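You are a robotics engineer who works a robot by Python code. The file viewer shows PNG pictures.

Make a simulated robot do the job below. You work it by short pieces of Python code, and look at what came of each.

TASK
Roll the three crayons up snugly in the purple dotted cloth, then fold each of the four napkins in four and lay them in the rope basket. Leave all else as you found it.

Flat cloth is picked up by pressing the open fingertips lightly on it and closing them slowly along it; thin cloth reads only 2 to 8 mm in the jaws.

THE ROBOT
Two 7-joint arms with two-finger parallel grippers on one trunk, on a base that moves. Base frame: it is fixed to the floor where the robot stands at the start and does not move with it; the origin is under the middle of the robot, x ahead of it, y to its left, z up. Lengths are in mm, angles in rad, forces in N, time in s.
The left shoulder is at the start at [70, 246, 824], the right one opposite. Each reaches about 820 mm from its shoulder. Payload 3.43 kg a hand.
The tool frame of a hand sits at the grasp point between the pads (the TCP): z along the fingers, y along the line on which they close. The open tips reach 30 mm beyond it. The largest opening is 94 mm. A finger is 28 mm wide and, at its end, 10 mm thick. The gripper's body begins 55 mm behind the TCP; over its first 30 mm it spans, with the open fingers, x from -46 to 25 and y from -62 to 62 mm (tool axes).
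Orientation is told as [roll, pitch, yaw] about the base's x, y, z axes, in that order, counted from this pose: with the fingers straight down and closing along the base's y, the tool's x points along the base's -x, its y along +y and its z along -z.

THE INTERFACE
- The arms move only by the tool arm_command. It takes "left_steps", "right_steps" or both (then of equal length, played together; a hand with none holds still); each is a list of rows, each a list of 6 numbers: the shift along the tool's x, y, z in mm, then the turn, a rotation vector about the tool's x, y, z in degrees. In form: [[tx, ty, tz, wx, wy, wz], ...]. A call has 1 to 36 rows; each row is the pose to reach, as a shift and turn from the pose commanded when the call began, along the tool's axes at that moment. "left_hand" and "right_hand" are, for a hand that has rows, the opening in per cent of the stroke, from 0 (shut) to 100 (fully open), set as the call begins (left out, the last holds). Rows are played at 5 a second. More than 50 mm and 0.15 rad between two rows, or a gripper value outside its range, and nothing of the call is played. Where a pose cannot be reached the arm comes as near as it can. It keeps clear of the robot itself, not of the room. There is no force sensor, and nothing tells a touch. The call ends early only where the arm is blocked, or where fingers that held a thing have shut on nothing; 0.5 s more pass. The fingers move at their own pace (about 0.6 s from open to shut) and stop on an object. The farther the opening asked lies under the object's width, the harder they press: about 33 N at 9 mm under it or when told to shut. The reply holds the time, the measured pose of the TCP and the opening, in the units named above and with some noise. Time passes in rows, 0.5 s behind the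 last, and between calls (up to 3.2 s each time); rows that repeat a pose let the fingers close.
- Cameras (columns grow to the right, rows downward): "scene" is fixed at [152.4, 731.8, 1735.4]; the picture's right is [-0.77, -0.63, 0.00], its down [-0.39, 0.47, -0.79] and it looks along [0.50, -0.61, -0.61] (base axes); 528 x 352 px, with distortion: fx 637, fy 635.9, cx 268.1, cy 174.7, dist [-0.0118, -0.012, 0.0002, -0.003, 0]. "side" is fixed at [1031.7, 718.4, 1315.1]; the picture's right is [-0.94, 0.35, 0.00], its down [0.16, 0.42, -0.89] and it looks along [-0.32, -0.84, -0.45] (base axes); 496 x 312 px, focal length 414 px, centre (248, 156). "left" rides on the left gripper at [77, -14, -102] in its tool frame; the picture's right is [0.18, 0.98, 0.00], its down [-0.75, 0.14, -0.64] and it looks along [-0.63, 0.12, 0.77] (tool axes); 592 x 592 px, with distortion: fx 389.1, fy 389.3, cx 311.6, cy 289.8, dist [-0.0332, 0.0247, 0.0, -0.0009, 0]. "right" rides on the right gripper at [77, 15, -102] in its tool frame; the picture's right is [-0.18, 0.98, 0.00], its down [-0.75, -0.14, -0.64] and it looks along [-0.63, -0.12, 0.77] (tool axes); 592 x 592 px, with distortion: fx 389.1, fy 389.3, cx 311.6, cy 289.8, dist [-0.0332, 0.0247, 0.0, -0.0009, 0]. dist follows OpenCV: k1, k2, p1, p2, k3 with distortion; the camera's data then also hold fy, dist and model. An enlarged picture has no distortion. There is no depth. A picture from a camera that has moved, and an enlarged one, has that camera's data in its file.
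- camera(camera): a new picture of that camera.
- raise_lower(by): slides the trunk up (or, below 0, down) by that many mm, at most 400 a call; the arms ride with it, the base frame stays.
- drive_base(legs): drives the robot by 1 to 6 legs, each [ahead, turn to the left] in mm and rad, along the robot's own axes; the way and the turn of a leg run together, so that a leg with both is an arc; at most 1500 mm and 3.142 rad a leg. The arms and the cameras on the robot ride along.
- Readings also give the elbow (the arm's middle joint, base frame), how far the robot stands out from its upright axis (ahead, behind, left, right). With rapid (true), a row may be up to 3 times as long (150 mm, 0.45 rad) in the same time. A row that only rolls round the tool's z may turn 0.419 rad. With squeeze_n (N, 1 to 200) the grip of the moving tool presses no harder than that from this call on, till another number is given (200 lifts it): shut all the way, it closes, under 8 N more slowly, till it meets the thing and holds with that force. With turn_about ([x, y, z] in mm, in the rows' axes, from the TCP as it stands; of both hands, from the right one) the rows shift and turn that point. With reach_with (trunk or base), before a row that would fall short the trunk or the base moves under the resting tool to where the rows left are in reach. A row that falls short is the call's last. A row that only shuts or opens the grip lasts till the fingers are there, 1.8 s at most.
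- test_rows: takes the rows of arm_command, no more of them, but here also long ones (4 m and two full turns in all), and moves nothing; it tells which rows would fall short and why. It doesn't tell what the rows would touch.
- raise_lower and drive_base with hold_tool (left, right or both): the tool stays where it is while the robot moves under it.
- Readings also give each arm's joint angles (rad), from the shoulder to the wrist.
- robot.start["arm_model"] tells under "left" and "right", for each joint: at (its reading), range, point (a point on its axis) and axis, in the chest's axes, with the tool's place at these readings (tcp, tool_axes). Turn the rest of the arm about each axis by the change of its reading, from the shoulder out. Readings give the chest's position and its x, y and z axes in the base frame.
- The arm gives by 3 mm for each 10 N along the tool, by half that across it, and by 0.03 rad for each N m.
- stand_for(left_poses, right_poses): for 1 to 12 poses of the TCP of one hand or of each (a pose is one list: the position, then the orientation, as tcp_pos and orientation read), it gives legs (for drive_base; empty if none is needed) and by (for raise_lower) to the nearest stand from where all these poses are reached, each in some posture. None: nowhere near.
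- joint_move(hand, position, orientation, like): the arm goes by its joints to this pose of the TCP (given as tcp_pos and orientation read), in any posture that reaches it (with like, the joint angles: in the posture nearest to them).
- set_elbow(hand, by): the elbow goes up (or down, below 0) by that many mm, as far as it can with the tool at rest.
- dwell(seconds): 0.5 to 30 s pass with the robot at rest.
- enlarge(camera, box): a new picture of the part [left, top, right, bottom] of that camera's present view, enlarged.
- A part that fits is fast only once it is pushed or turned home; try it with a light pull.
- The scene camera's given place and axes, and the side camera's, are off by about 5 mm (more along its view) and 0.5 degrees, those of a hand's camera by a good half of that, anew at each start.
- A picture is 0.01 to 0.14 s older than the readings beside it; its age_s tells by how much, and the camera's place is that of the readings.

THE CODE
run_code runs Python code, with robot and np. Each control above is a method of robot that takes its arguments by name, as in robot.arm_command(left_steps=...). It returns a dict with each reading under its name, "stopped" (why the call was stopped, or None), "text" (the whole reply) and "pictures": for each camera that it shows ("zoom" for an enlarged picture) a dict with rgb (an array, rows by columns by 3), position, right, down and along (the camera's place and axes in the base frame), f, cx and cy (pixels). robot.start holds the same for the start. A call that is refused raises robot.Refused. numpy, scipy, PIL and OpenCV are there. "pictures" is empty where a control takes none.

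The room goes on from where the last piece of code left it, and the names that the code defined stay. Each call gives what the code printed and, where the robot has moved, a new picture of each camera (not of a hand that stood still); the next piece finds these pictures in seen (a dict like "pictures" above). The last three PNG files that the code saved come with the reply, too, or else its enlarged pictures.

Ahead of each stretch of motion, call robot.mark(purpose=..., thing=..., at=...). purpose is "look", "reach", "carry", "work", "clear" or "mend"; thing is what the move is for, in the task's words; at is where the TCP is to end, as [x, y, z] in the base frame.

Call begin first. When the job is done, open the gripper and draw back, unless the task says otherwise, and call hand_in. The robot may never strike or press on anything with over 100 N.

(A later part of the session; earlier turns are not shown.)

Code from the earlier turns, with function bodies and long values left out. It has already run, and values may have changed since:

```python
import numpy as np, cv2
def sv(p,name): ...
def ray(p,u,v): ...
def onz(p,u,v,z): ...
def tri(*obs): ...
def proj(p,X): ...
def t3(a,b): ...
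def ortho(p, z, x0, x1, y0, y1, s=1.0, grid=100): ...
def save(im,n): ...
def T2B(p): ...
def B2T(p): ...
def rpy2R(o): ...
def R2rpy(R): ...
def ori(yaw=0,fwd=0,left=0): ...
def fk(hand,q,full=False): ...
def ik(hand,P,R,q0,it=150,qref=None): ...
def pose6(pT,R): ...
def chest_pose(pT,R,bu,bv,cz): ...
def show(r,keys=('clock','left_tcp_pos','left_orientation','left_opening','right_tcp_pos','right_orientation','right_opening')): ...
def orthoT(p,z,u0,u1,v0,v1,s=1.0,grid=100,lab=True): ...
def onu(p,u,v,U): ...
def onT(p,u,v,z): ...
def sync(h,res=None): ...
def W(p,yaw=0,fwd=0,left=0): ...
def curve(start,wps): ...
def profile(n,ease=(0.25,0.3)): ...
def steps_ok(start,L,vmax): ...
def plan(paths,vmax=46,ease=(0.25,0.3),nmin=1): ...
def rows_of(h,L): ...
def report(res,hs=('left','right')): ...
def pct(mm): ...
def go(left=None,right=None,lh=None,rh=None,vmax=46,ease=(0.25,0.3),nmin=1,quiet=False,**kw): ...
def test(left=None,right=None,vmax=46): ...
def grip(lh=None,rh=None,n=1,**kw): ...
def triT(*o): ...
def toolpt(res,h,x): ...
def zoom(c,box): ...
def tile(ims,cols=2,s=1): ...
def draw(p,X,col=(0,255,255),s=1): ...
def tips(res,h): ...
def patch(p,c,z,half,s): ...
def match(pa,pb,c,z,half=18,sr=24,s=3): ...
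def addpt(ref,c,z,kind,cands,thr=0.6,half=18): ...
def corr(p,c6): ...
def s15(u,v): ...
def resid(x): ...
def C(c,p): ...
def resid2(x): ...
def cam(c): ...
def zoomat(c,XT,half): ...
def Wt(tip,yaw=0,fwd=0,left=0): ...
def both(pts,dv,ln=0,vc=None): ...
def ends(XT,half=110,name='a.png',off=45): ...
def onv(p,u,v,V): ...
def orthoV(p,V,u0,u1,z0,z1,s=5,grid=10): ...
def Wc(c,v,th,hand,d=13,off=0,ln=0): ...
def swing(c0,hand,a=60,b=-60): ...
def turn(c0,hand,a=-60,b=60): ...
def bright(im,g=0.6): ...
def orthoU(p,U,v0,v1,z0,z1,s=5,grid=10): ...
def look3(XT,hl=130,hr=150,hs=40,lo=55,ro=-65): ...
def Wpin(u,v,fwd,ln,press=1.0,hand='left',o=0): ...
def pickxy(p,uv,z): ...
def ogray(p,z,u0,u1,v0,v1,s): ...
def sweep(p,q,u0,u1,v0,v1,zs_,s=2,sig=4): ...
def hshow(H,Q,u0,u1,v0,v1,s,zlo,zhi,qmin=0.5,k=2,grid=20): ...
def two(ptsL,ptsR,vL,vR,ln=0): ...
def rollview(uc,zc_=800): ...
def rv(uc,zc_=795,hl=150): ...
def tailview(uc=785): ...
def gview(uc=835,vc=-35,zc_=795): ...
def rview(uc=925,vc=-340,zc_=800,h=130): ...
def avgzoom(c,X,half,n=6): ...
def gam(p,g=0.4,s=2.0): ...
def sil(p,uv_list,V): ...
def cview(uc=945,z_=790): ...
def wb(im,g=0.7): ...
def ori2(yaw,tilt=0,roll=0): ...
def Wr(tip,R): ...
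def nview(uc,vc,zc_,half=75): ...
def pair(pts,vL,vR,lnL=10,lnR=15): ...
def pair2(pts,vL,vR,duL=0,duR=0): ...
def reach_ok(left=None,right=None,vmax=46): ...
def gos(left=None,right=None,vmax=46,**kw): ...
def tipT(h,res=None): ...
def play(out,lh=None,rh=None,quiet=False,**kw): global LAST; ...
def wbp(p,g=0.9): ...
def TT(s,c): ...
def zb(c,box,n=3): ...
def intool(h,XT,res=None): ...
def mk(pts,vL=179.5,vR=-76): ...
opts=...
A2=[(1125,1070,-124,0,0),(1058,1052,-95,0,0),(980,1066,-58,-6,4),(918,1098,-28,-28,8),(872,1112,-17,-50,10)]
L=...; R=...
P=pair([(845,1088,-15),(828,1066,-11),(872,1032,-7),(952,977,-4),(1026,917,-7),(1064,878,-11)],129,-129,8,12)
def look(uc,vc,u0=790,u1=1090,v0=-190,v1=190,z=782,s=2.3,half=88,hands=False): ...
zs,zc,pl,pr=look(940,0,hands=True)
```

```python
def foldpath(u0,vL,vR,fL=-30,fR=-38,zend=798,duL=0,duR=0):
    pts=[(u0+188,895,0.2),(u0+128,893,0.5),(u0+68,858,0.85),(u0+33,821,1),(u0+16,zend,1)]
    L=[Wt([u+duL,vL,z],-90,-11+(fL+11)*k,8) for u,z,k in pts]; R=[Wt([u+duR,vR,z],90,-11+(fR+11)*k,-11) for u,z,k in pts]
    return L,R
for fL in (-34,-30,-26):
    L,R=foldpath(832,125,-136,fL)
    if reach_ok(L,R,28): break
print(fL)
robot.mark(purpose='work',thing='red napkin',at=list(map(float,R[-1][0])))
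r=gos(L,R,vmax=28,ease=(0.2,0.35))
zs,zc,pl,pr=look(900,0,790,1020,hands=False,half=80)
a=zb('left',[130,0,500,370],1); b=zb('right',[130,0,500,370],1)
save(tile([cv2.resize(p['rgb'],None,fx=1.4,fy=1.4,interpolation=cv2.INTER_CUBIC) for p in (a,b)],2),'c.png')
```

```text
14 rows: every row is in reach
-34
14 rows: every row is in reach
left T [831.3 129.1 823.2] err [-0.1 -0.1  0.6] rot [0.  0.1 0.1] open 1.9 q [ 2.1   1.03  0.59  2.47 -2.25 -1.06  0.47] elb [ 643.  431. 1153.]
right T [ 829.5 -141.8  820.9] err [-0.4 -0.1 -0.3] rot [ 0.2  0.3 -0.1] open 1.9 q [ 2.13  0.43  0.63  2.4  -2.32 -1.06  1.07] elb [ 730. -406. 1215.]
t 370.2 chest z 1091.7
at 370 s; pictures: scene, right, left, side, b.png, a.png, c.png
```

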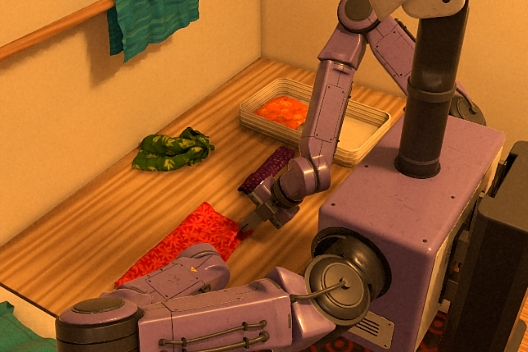

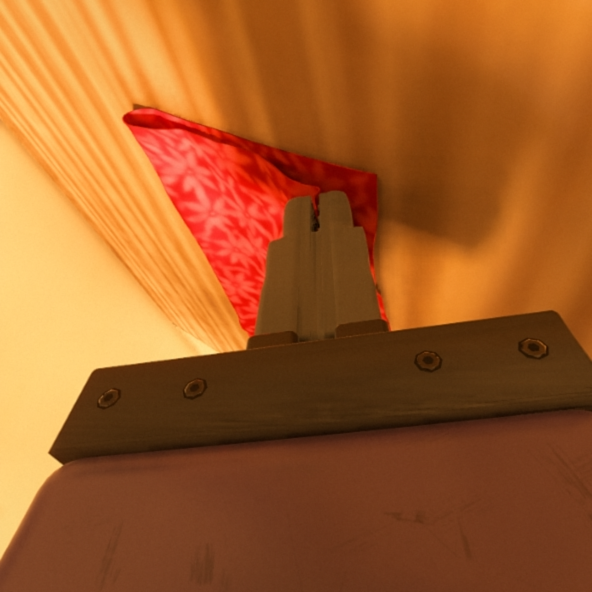

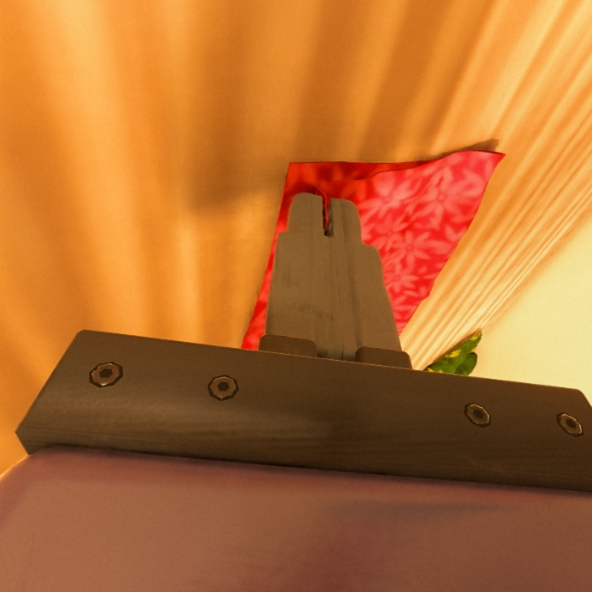

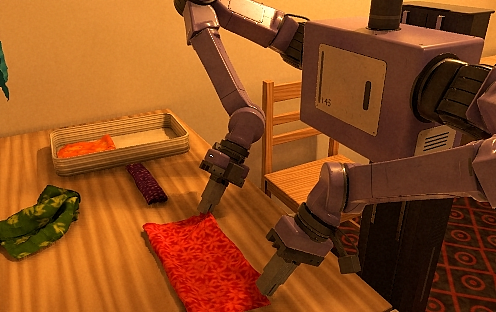

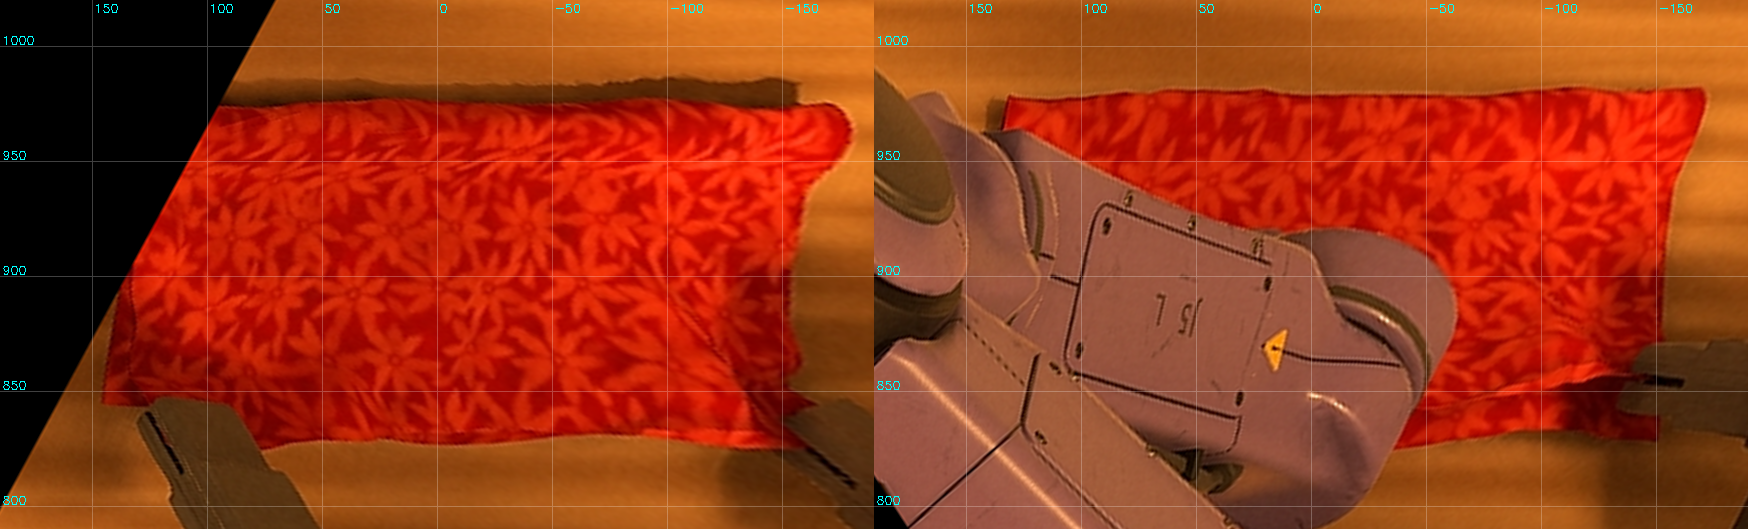

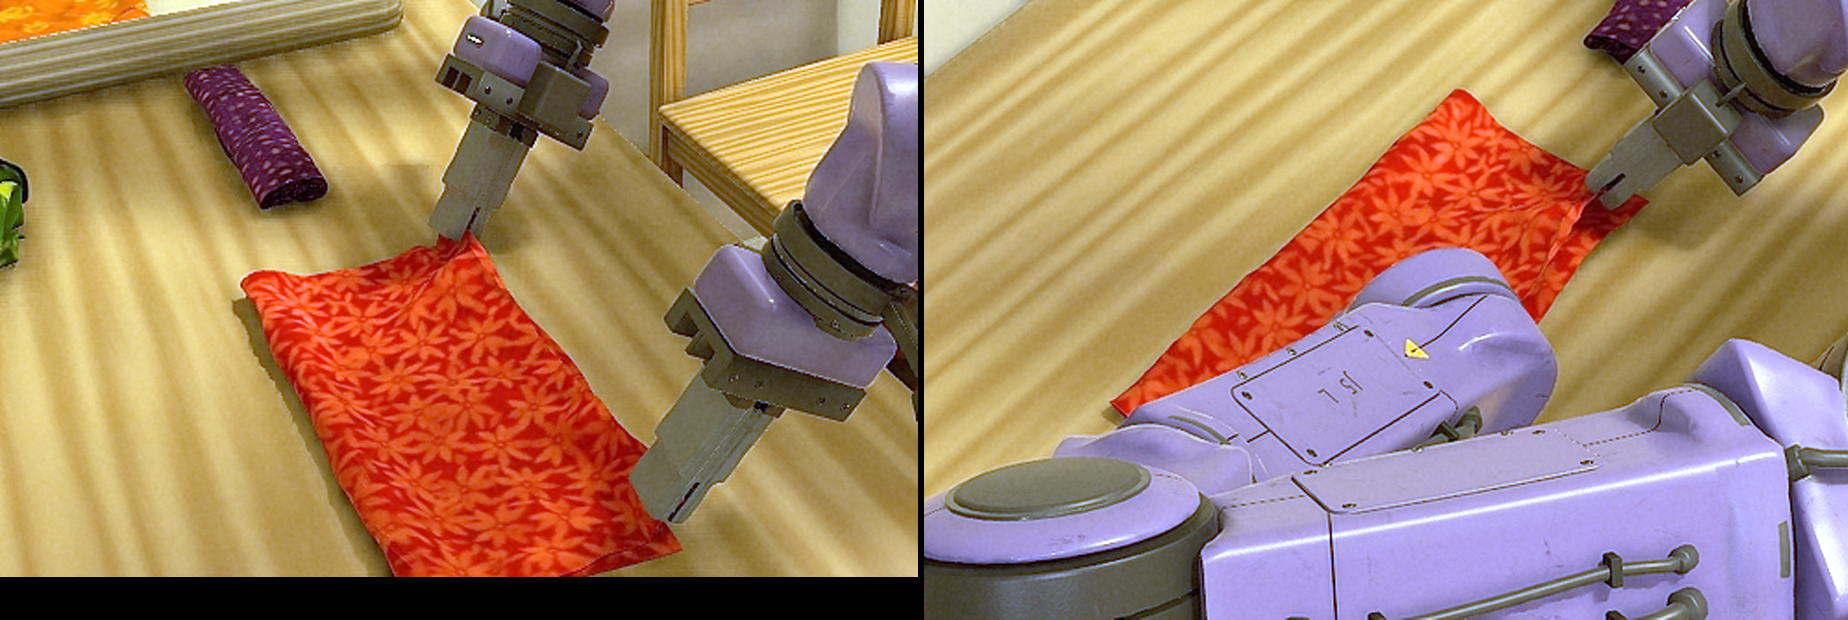

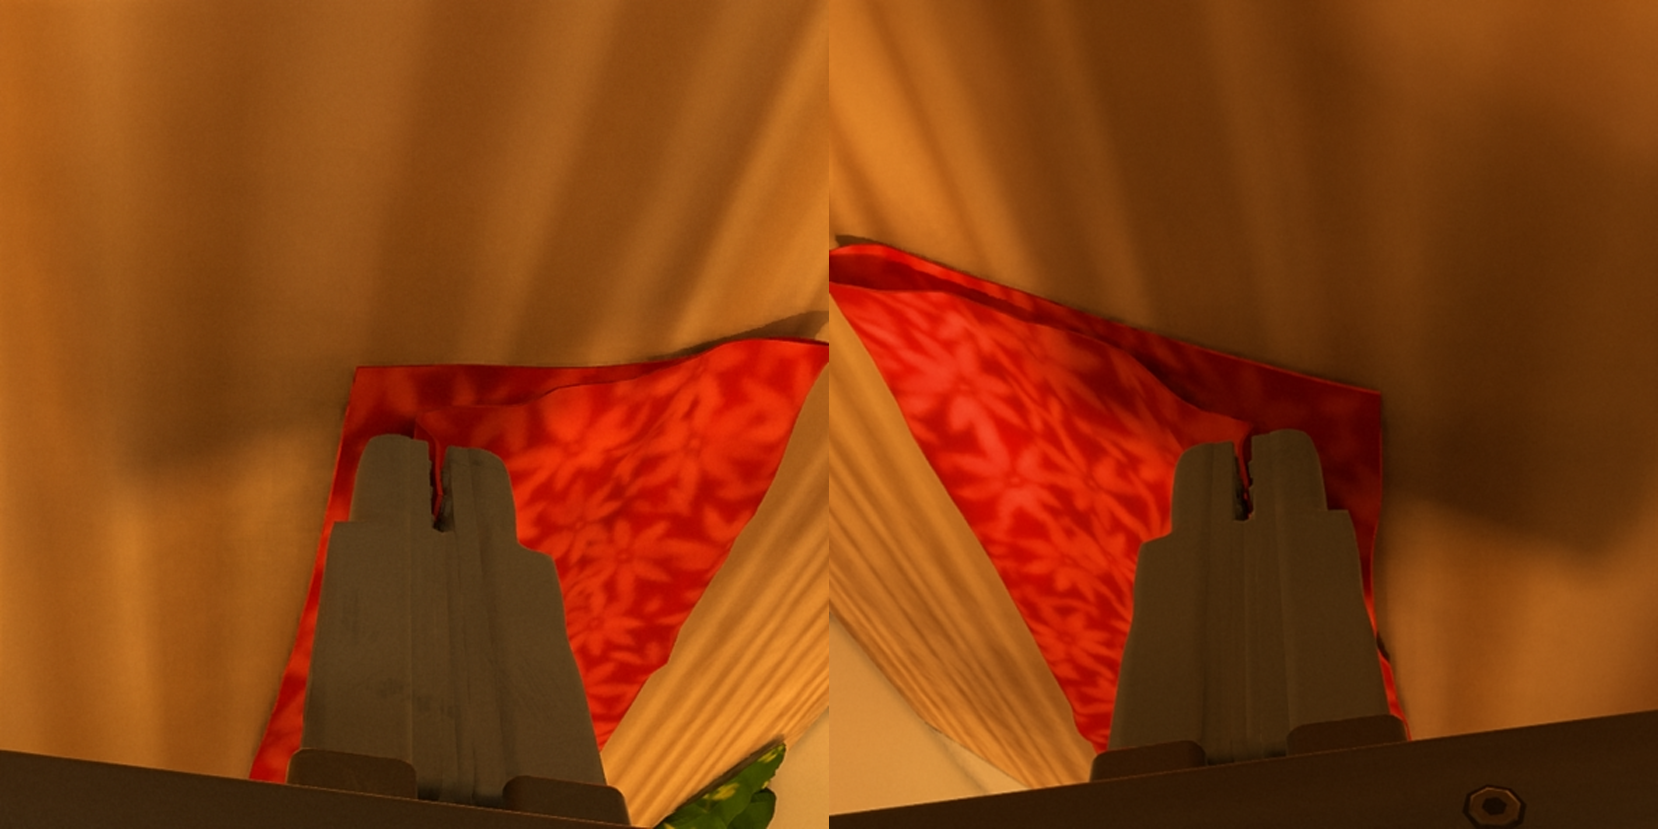

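```python
robot.mark(purpose='clear',thing='red napkin',at=list(map(float,Wt([830,-137,820],90,-34,-10)[0])))
L=[Wt([837,128,812],-90,-28,8),Wt([832,142,840],-90,-20,8),Wt([850,185,890],-90,-14,5),Wt([890,215,945],-90,-25,0)]
R=[Wt([836,-138,812],90,-36,-11),Wt([828,-135,838],86,-28,-9),Wt([860,-80,872],45,-12,-4),Wt([902,-8,850],3,0,0)]
print(reach_ok(L,R))
r=grip(lh=14,rh=14,quiet=True)
r=gos(L,R,ease=(0.35,0.25))
zs,zc,pl,pr=look(900,0,790,1020,hands=True,half=80,z=783)
```

```text
17 rows: every row is in reach
True
17 rows: every row is in reach
left T [876.9 215.1 972.8] err [-0.4  0.1  0.6] rot [ 0.3 -0.1  0.2] open 13.7 q [ 2.7   1.18  0.55  2.3  -1.25 -1.35 -0.19] elb [ 565.  453. 1194.]
right T [902.4  -8.1 879.6] err [ 0.4 -0.1 -0.4] rot [ 0.2 -0.1 -0.1] open 13.7 q [ 2.15 -0.09  0.82  1.45 -0.44 -1.17  1.32] elb [ 739. -253. 1232.]
t 374.9 chest z 1091.8
at 375 s; pictures: scene, right, left, side, b.png, a.png
```

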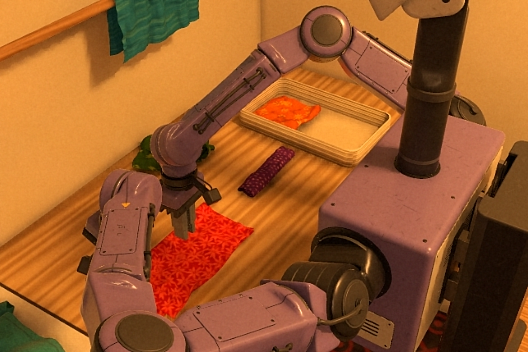

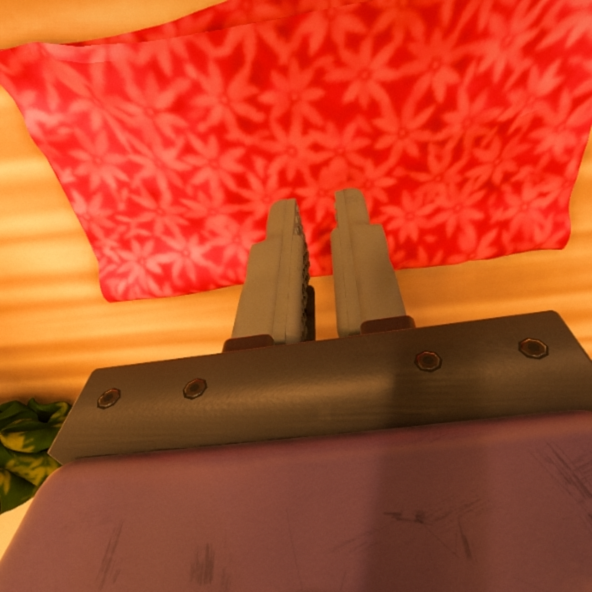

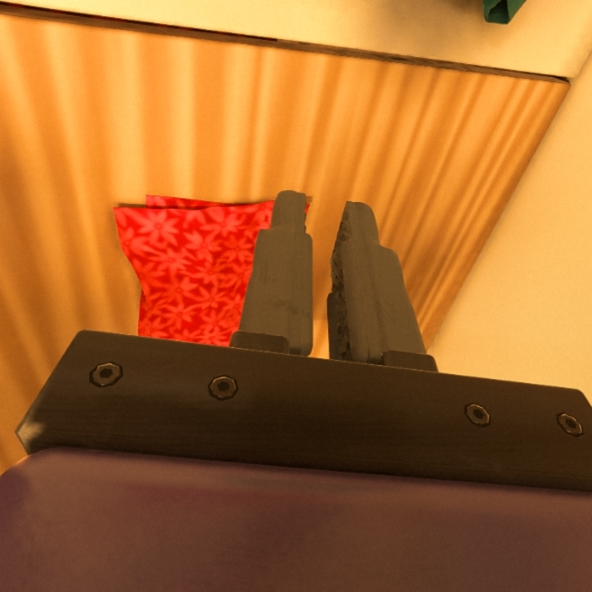

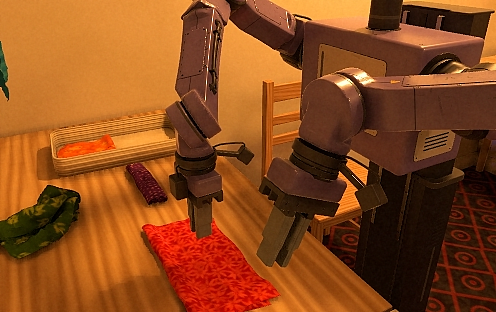

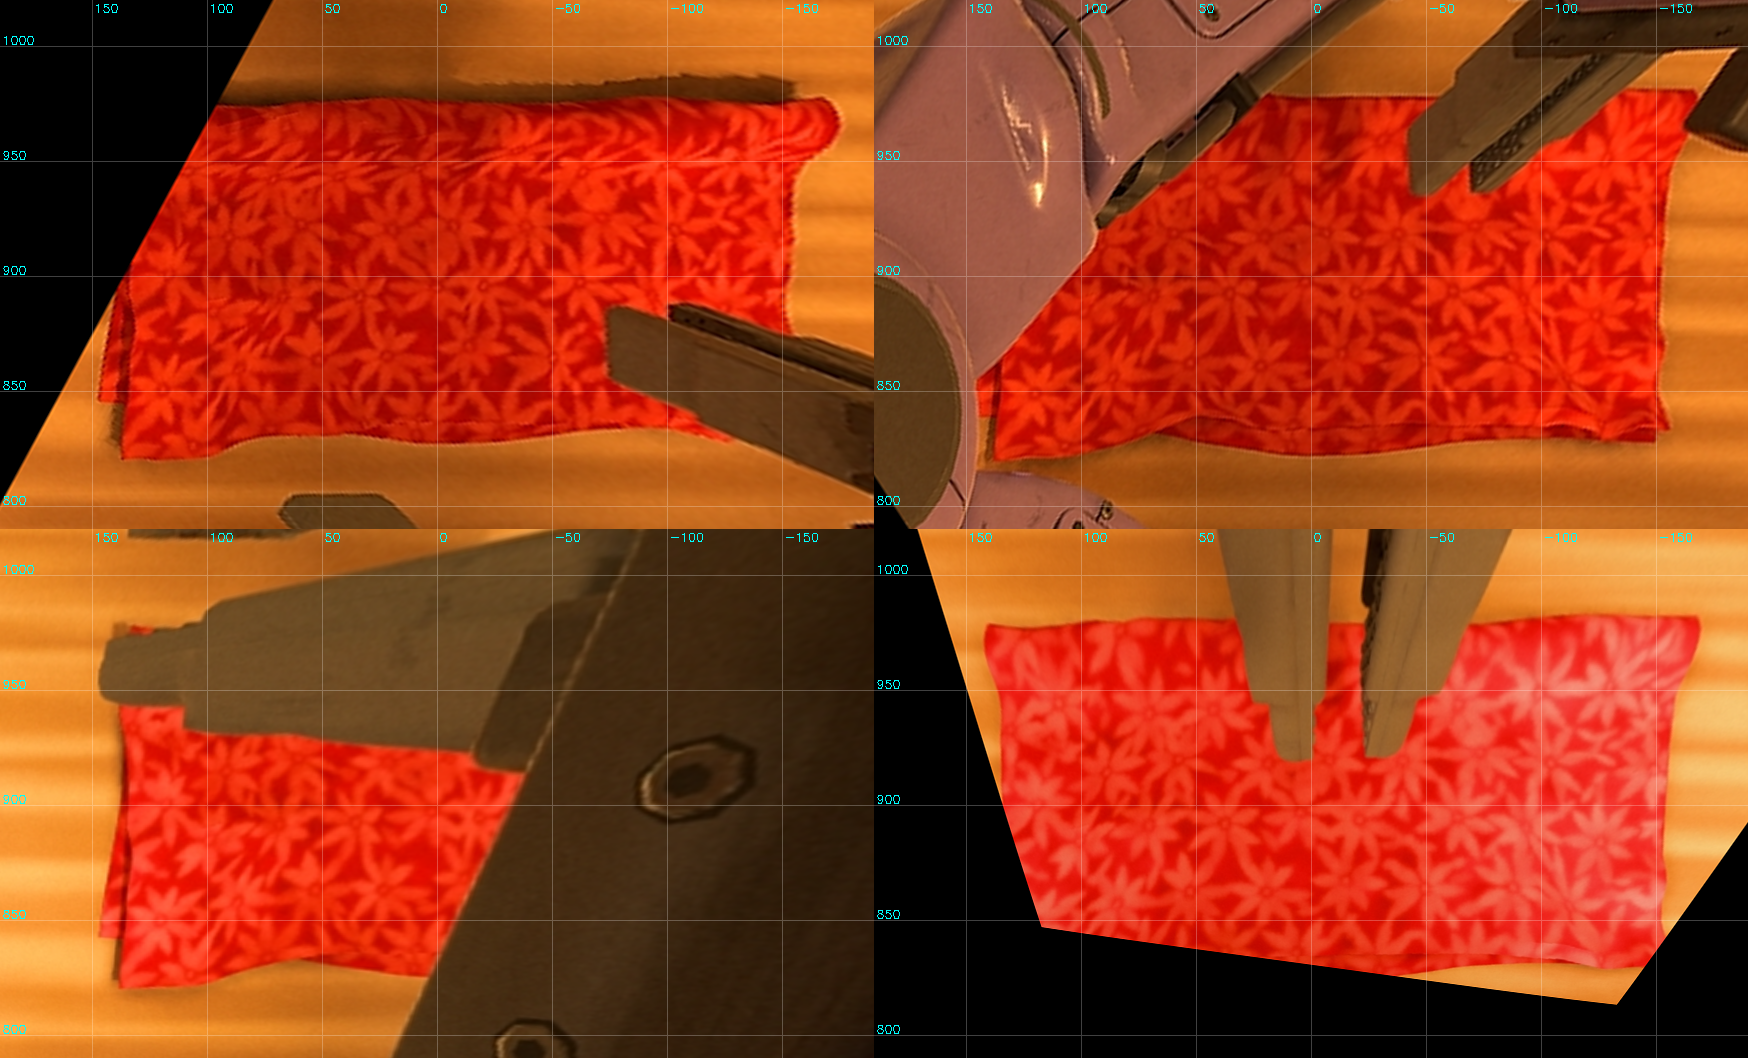

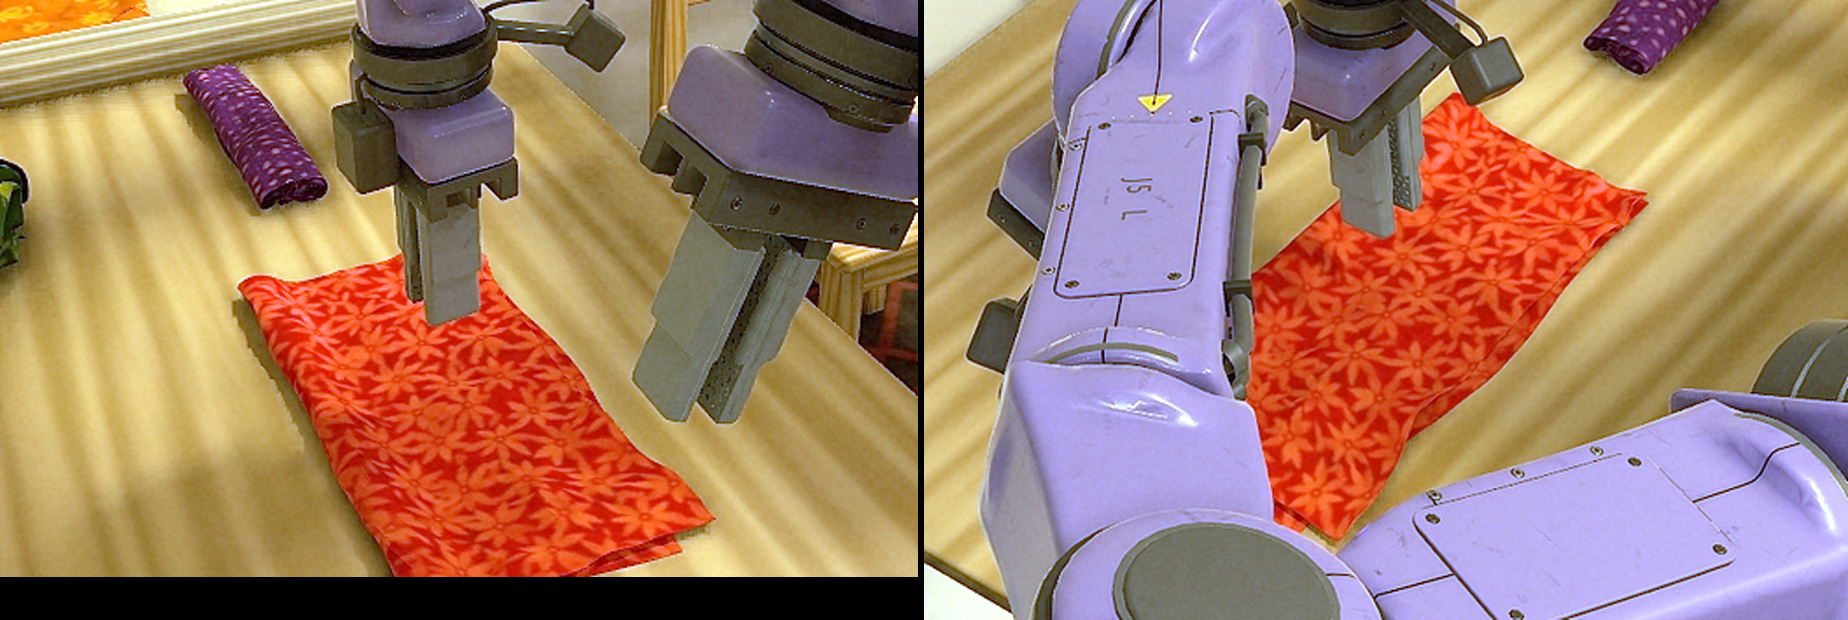

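```python
robot.mark(purpose='reach',thing='red napkin',at=list(map(float,Wt([903,-8,778.6],0)[0])))
r=go(right=[Wt([903,-8,805],0),Wt([903,-8,778.6],0)],rh=62,vmax=22,ease=(0.25,0.55))
r=grip(rh=0,squeeze_n=7)
zs,zc,pl,pr=look(900,0,790,1020,half=70,z=783)
```

```text
right T [902.8  -7.9 811.4] err [-0.2  0.1  2.8] rot [ 0.1 -0.1 -0.2] open 61.9 q [ 2.02 -0.16  0.74  1.4  -0.52 -1.04  1.35] elb [ 752. -237. 1195.]
t 376.3 chest z 1091.4
right T [903.4  -8.5 811.4] err [ 0.4 -0.5  2.8] rot [ 0.2 -0.  -0.1] open 12.2 q [ 2.02 -0.16  0.74  1.4  -0.51 -1.04  1.34] elb [ 752. -237. 1196.]
t 380.5 chest z 1091.2
at 381 s; pictures: scene, right, side, b.png, a.png
```

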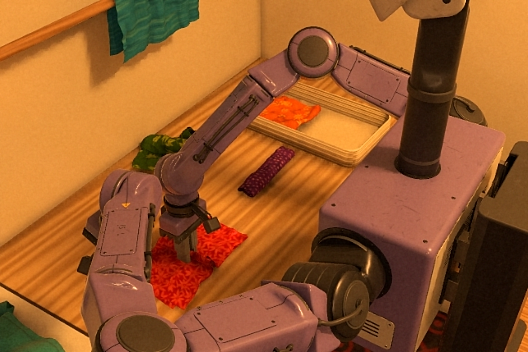

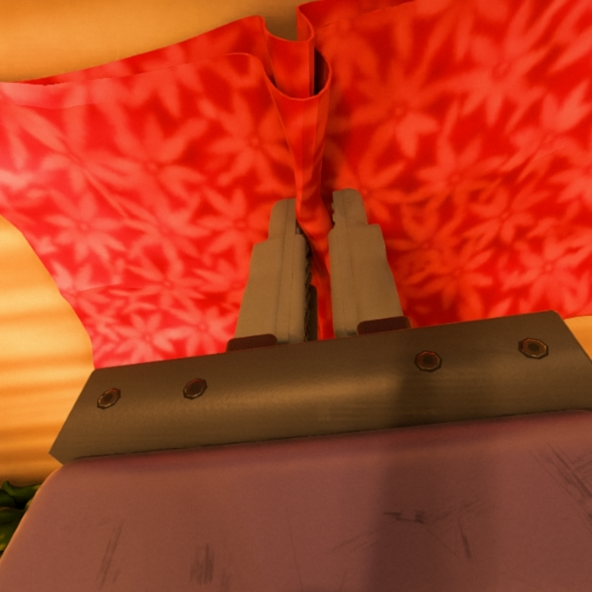

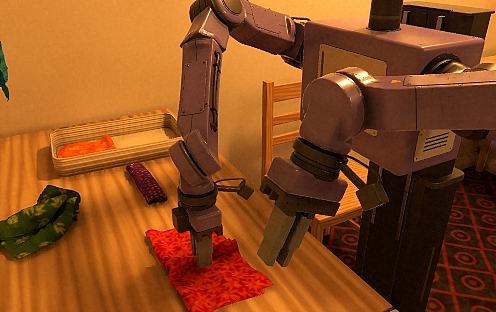

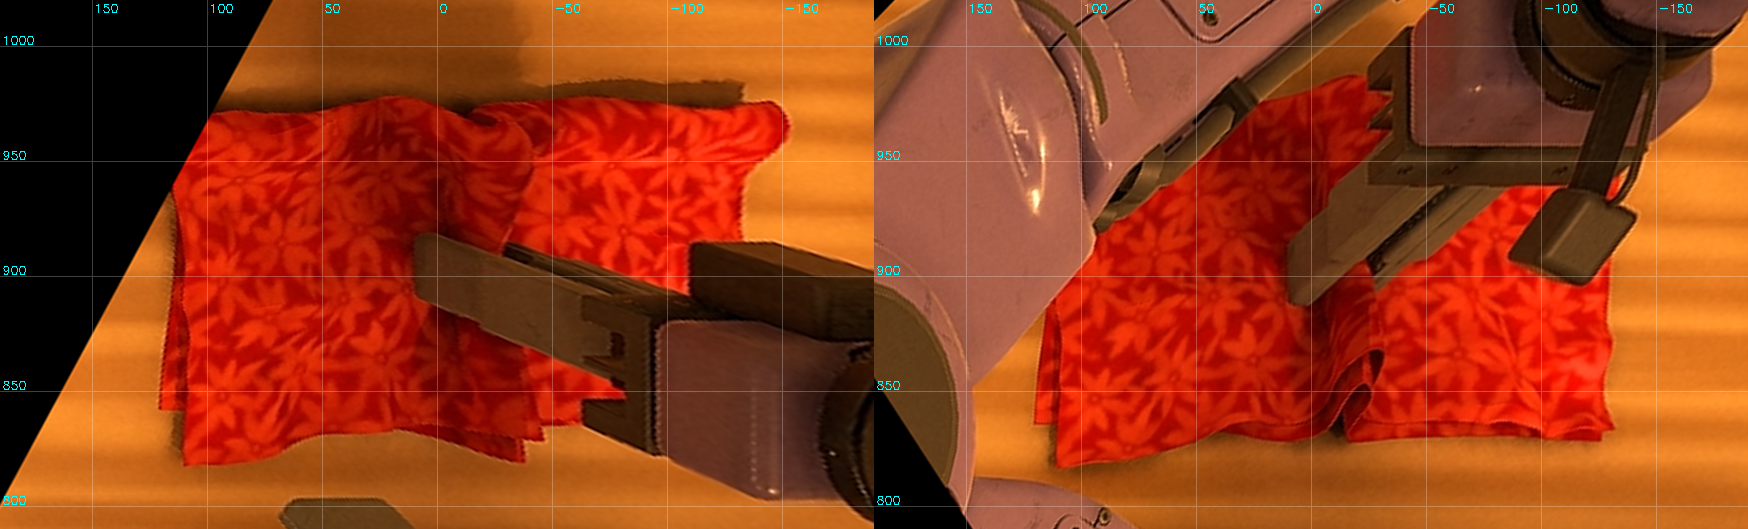

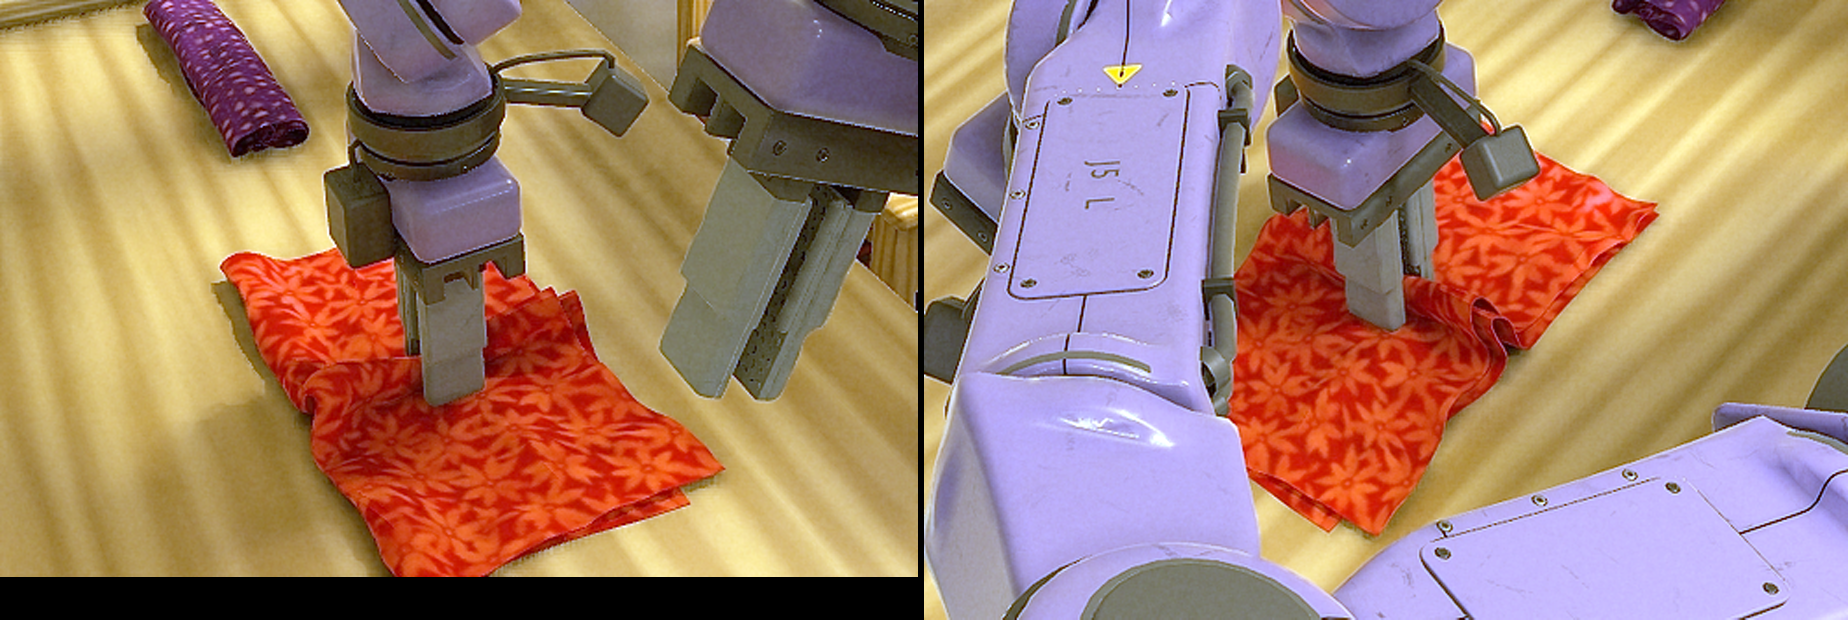

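```python
path=[Wt([903,-8,850],0),Wt([900,-20,930],0),Wt([880,-110,972],-1,0,-4),Wt([848,-280,965],-2,0,-13),Wt([836,-385,945],-2,0,-20)]
print(reach_ok(right=path+[Wt([835,-480,906],-2,0,-25),Wt([835,-566,843],-2,0,-29),Wt([835,-622,803],-2,0,-30)]))
robot.mark(purpose='work',thing='red napkin',at=list(map(float,path[1][0])))
r=grip(rh=0,n=2,squeeze_n=20)
robot.mark(purpose='carry',thing='red napkin',at=list(map(float,path[-1][0])))
r=gos(right=path,vmax=32,ease=(0.3,0.25))
zs,zc,pl,pr=nview(835,-400,880,52)
save(pr['rgb'],'b.png')
```

```text
27 rows: every row is in reach
True
right T [903.4  -8.  812.2] err [0.4 0.  3.6] rot [ 0.2 -0.1 -0.2] open 8.4 q [ 2.03 -0.16  0.74  1.4  -0.51 -1.04  1.34] elb [ 752. -237. 1196.]
t 381.3 chest z 1091.2
26 rows: every row is in reach
right T [ 835.7 -395.9  972.2] err [-0.3 -0.7 -1. ] rot [ 0.1 -0.   0. ] open 2.7 q [ 2.68  1.49  0.59  2.01 -0.57 -1.81  1.08] elb [ 527. -588. 1117.]
t 387.1 chest z 1092.6
at 388 s; pictures: scene, right, side, a.png, b.png
```

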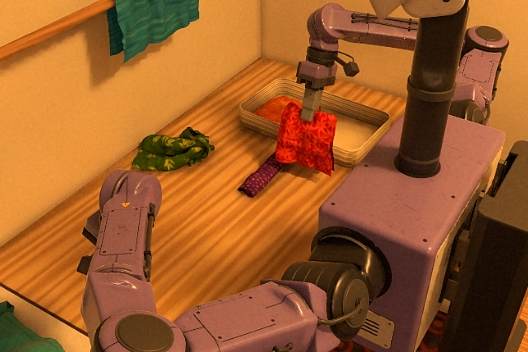

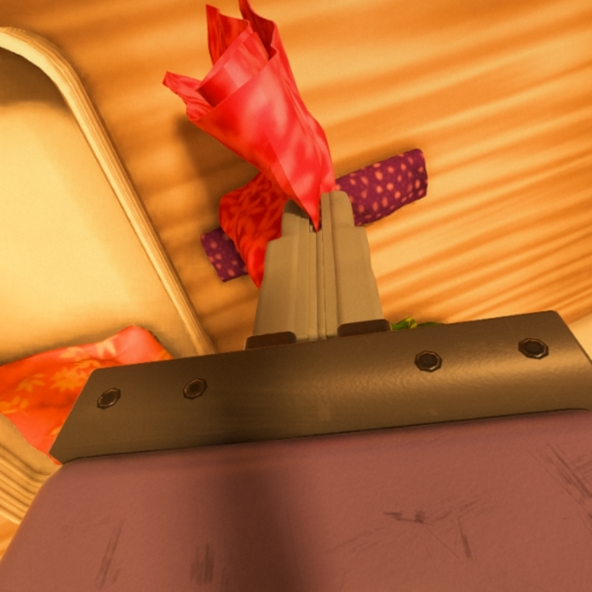

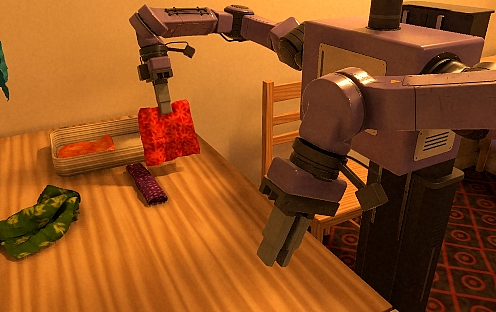

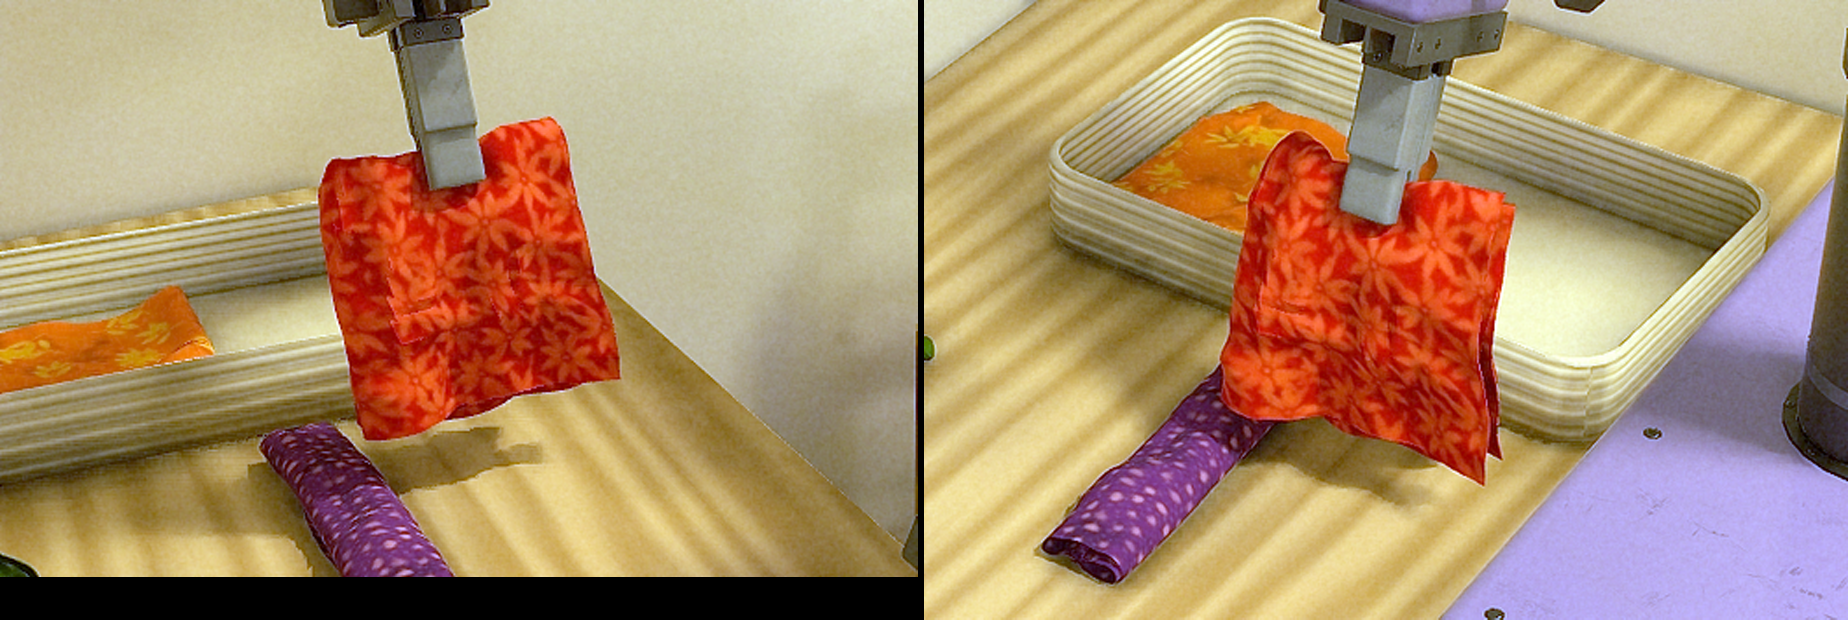

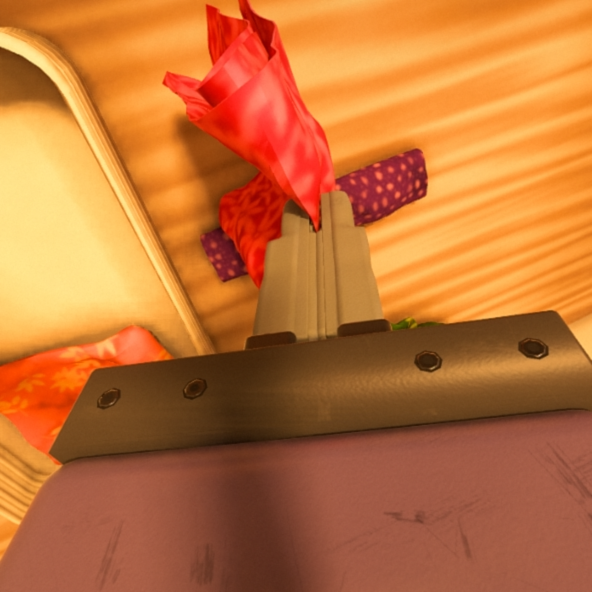

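```python
c1,_=TT((620,378),(1483,484)); c2,_=TT((367,438),(1232,413)); print(c1,c2,tipT('right'))
U=836+ (832-(c1[0]+c2[0])/2); U=float(np.clip(U,828,842)); print(U)
path=[Wt([U,-425,930],-2,0,-22),Wt([U,-478,905],-2,0,-25),Wt([U,-522,876],-2,0,-27),Wt([U,-568,843],-2,0,-29),Wt([U,-602,816],-2,0,-30),Wt([U,-622,802],-2,0,-31)]
robot.mark(purpose='carry',thing='red napkin',at=list(map(float,path[-1][0])))
r=gos(right=path,vmax=20,ease=(0.15,0.25))
zs,zc,pl,pr=nview(850,-585,810,38)
save(pr['rgb'],'b.png')
```

```text
[ 757.4 -368.1  822.3] [ 900.8 -362.3  818. ] [ 835.7 -385.6  944. ]
838.9000000000001
19 rows: every row is in reach
right T [ 838.3 -637.4  826.5] err [-0.6  0.1 -1.2] rot [-0.1 -0.1 -0.1] open 2.7 q [ 2.19  1.34  0.4   1.08 -0.14 -1.7  -0.02] elb [ 567. -581. 1114.]
t 391.5 chest z 1091.2
at 392 s; pictures: scene, right, side, a.png, b.png
```

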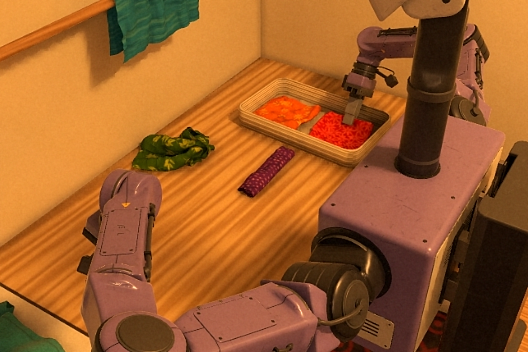

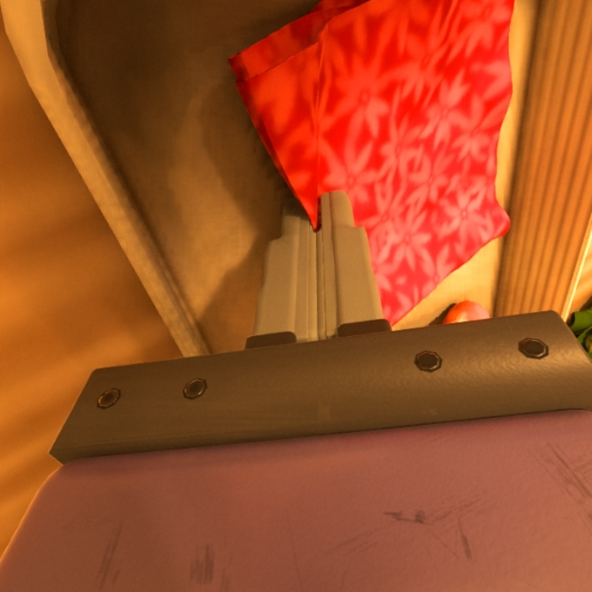

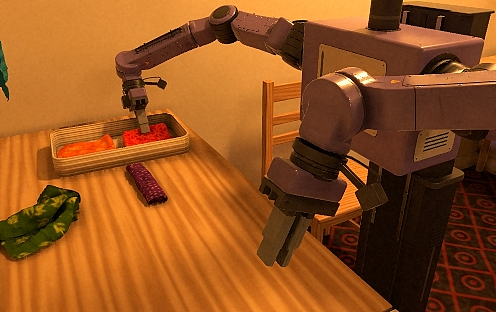

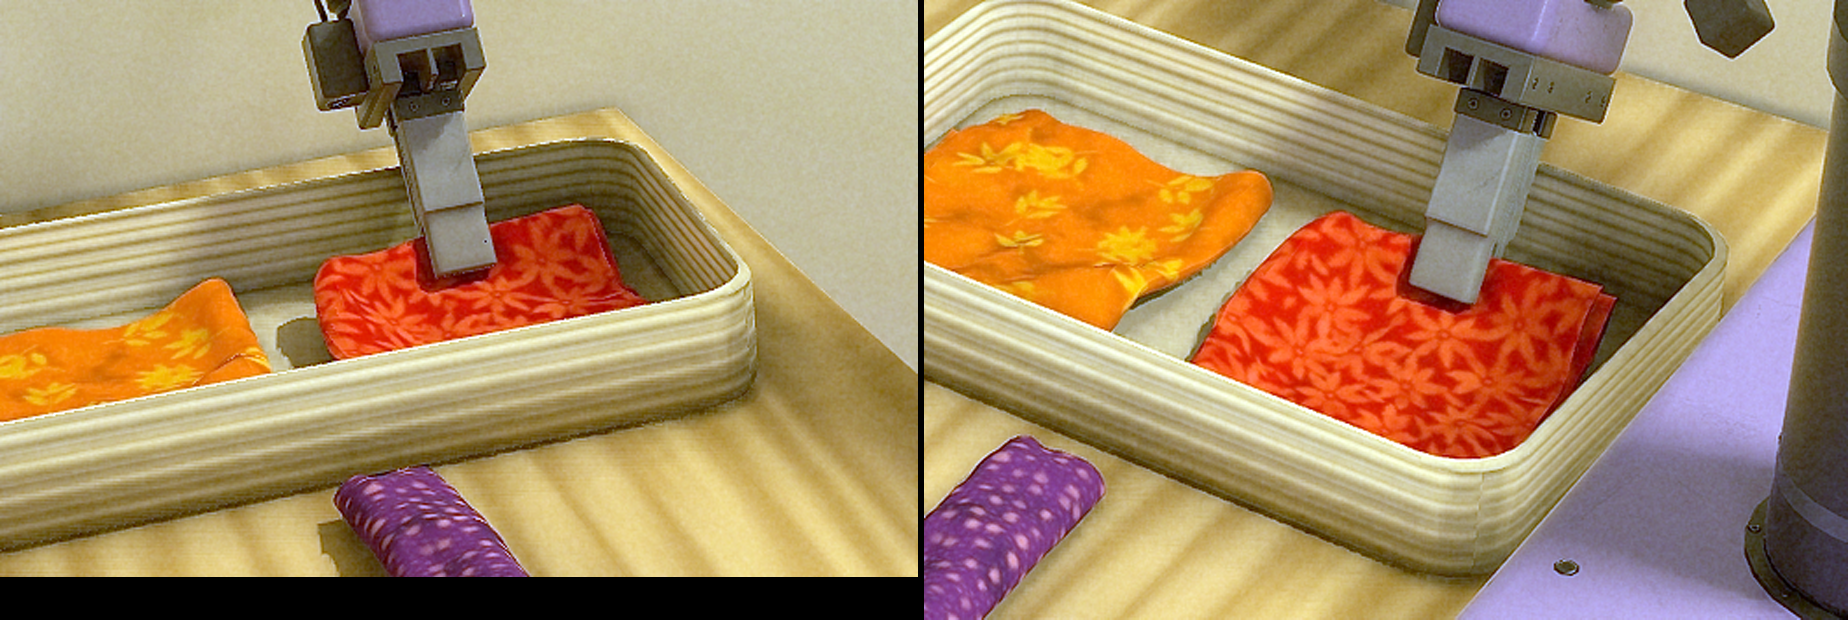

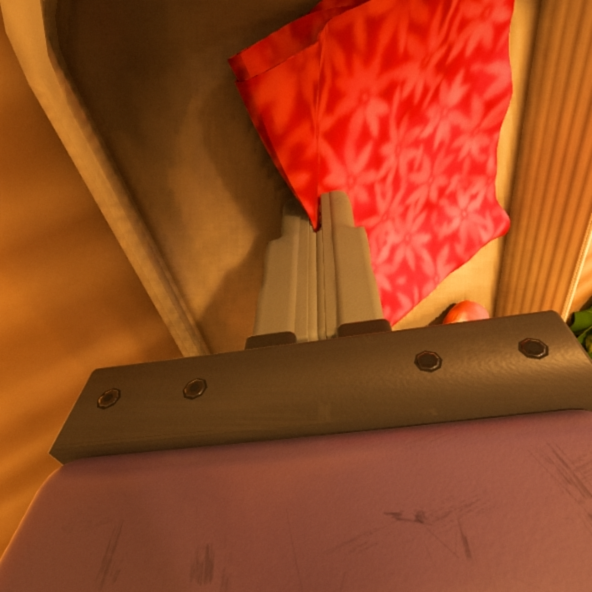

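```python
R0_=[Wt([U,-632,820],-2,0,-30),Wt([U+2,-645,862],-2,0,-26),Wt([865,-600,935],20,-12,-15)]
R1=[Wt([915,-520,985],60,-42,-5),Wt([990,-445,1010],88,-82,0),Wt([1075,-415,1035],90,-116,0),Wt([1136,-410,1064],90,-133,0)]
L1=[Wt([930,120,970],-90,-45,6),Wt([1000,-20,1000],-90,-82,14),Wt([1078,-130,1032],-90,-116,19),Wt([1136,-164,1060],-90,-133,20)]
test(L1+[Wt([1156,-166,1110],-90,-136,20)],R0_+R1+[Wt([1157,-410,1112],90,-136,0)])
```

```text
33 rows: right hand would fall short: row 23, 24, 25, 26, 27, 28, 29, 30, 31, 32, 33 (row 23: joint 1, 5 at its end (1 is at the shoulder); short by 14.0 mm and 0.105 rad; another posture of the arm reaches the last pose; with reach_with the robot looks for a place from which the rows are in reach)
at 392 s; pictures: scene, side
```

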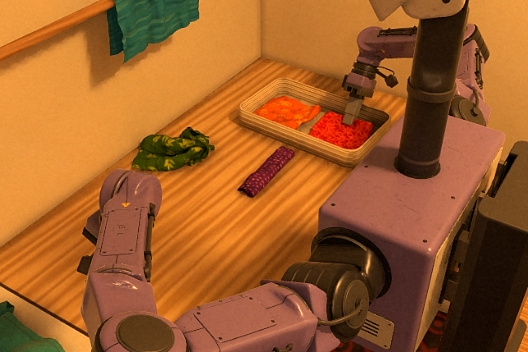

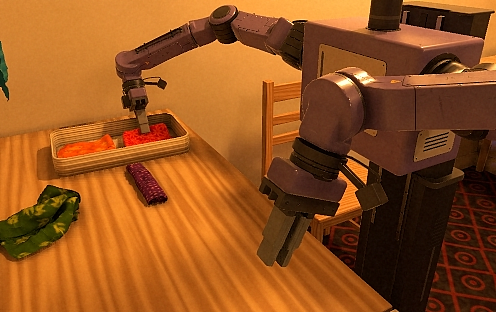

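```python
fin=[Wt([1157,-410,1112],90,-136,0)]
R0_=[Wt([U,-632,820],-2,0,-30),Wt([U+2,-645,862],-2,0,-26),Wt([880,-610,910],20,-10,-15)]
var={
'a':[Wt([970,-540,925],60,-35,-5),Wt([1060,-460,945],88,-75,0),Wt([1115,-420,1000],90,-112,0),Wt([1136,-410,1064],90,-133,0)],
'b':[Wt([970,-540,925],60,-35,-10),Wt([1060,-460,945],88,-75,-12),Wt([1115,-420,1000],90,-112,-12),Wt([1136,-410,1064],90,-133,-10)],
'c':[Wt([970,-540,925],60,-35,0),Wt([1060,-460,945],88,-75,12),Wt([1115,-420,1000],90,-112,15),Wt([1136,-410,1064],90,-133,12)],
'd':[Wt([950,-520,940],60,-35,-5),Wt([1030,-430,970],88,-75,-10),Wt([1100,-400,1015],90,-112,-10),Wt([1136,-410,1064],90,-133,0)],
}
for k,p_ in var.items():
    print(k,end=' '); test(right=R0_+p_+fin)
```

```text
a 33 rows: every row is in reach
b 34 rows: every row is in reach
c 33 rows: every row is in reach
d 34 rows: right hand would fall short: row 22, 23, 24, 25, 26, 27, 28, 29, 30, 31, 32, 33, 34 (row 22: joint 1, 5 at its end (1 is at the shoulder); short by 14.0 mm and 0.122 rad; another posture of the arm reaches the last pose; with reach_with the robot looks for a place from which the rows are in reach)
at 392 s; pictures: scene, side
```

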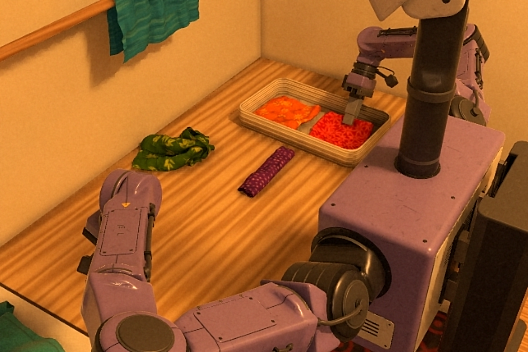

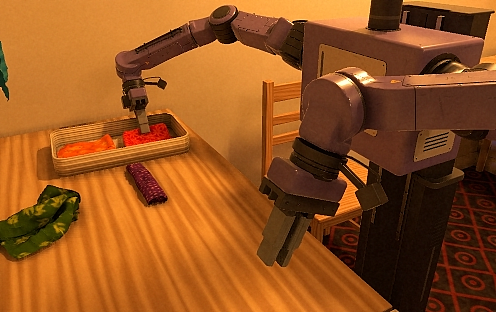

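```python
robot.mark(purpose='clear',thing='red napkin',at=list(map(float,R0_[1][0])))
r=grip(rh=14,quiet=True)
robot.mark(purpose='reach',thing='teal napkin',at=list(map(float,var['a'][-1][0])))
r=gos(L1,R0_+var['a'],ease=(0.25,0.25))
pl=cam('left'); pr=cam('right')
a0=zb('left',[180,0,520,340],2); b0=zb('right',[110,0,450,340],2)
save(tile([cv2.resize(p['rgb'],None,fx=1.5,fy=1.5,interpolation=cv2.INTER_CUBIC) for p in (a0,b0)],2),'a.png')
z1=zb('scene',[75,0,255,120]); z2=zb('side',[0,30,191,150])
save(tile([cv2.resize(wb(z1['rgb'],0.8),None,fx=1.75,fy=1.75,interpolation=cv2.INTER_CUBIC),cv2.resize(wb(z2['rgb'],0.8),None,fx=1.85,fy=1.85,interpolation=cv2.INTER_CUBIC)],2),'b.png')
```

```text
32 rows: every row is in reach
left T [1116.5 -153.  1041.7] err [1.1 0.8 0.9] rot [ 0.  -0.2  0.4] open 13.7 q [ 1.71 -0.37  0.36  0.83 -2.88 -1.63  1.58] elb [ 757.   76. 1101.]
right T [1114.  -411.3 1042.6] err [-0.1 -1.3 -0.9] rot [0.2 0.1 0. ] open 13.7 q [ 1.81  0.69  0.58  1.32 -1.39  1.82 -2.39] elb [ 721. -473. 1124.]
t 400.2 chest z 1092.5
at 400 s; pictures: scene, right, left, side, a.png, b.png
```

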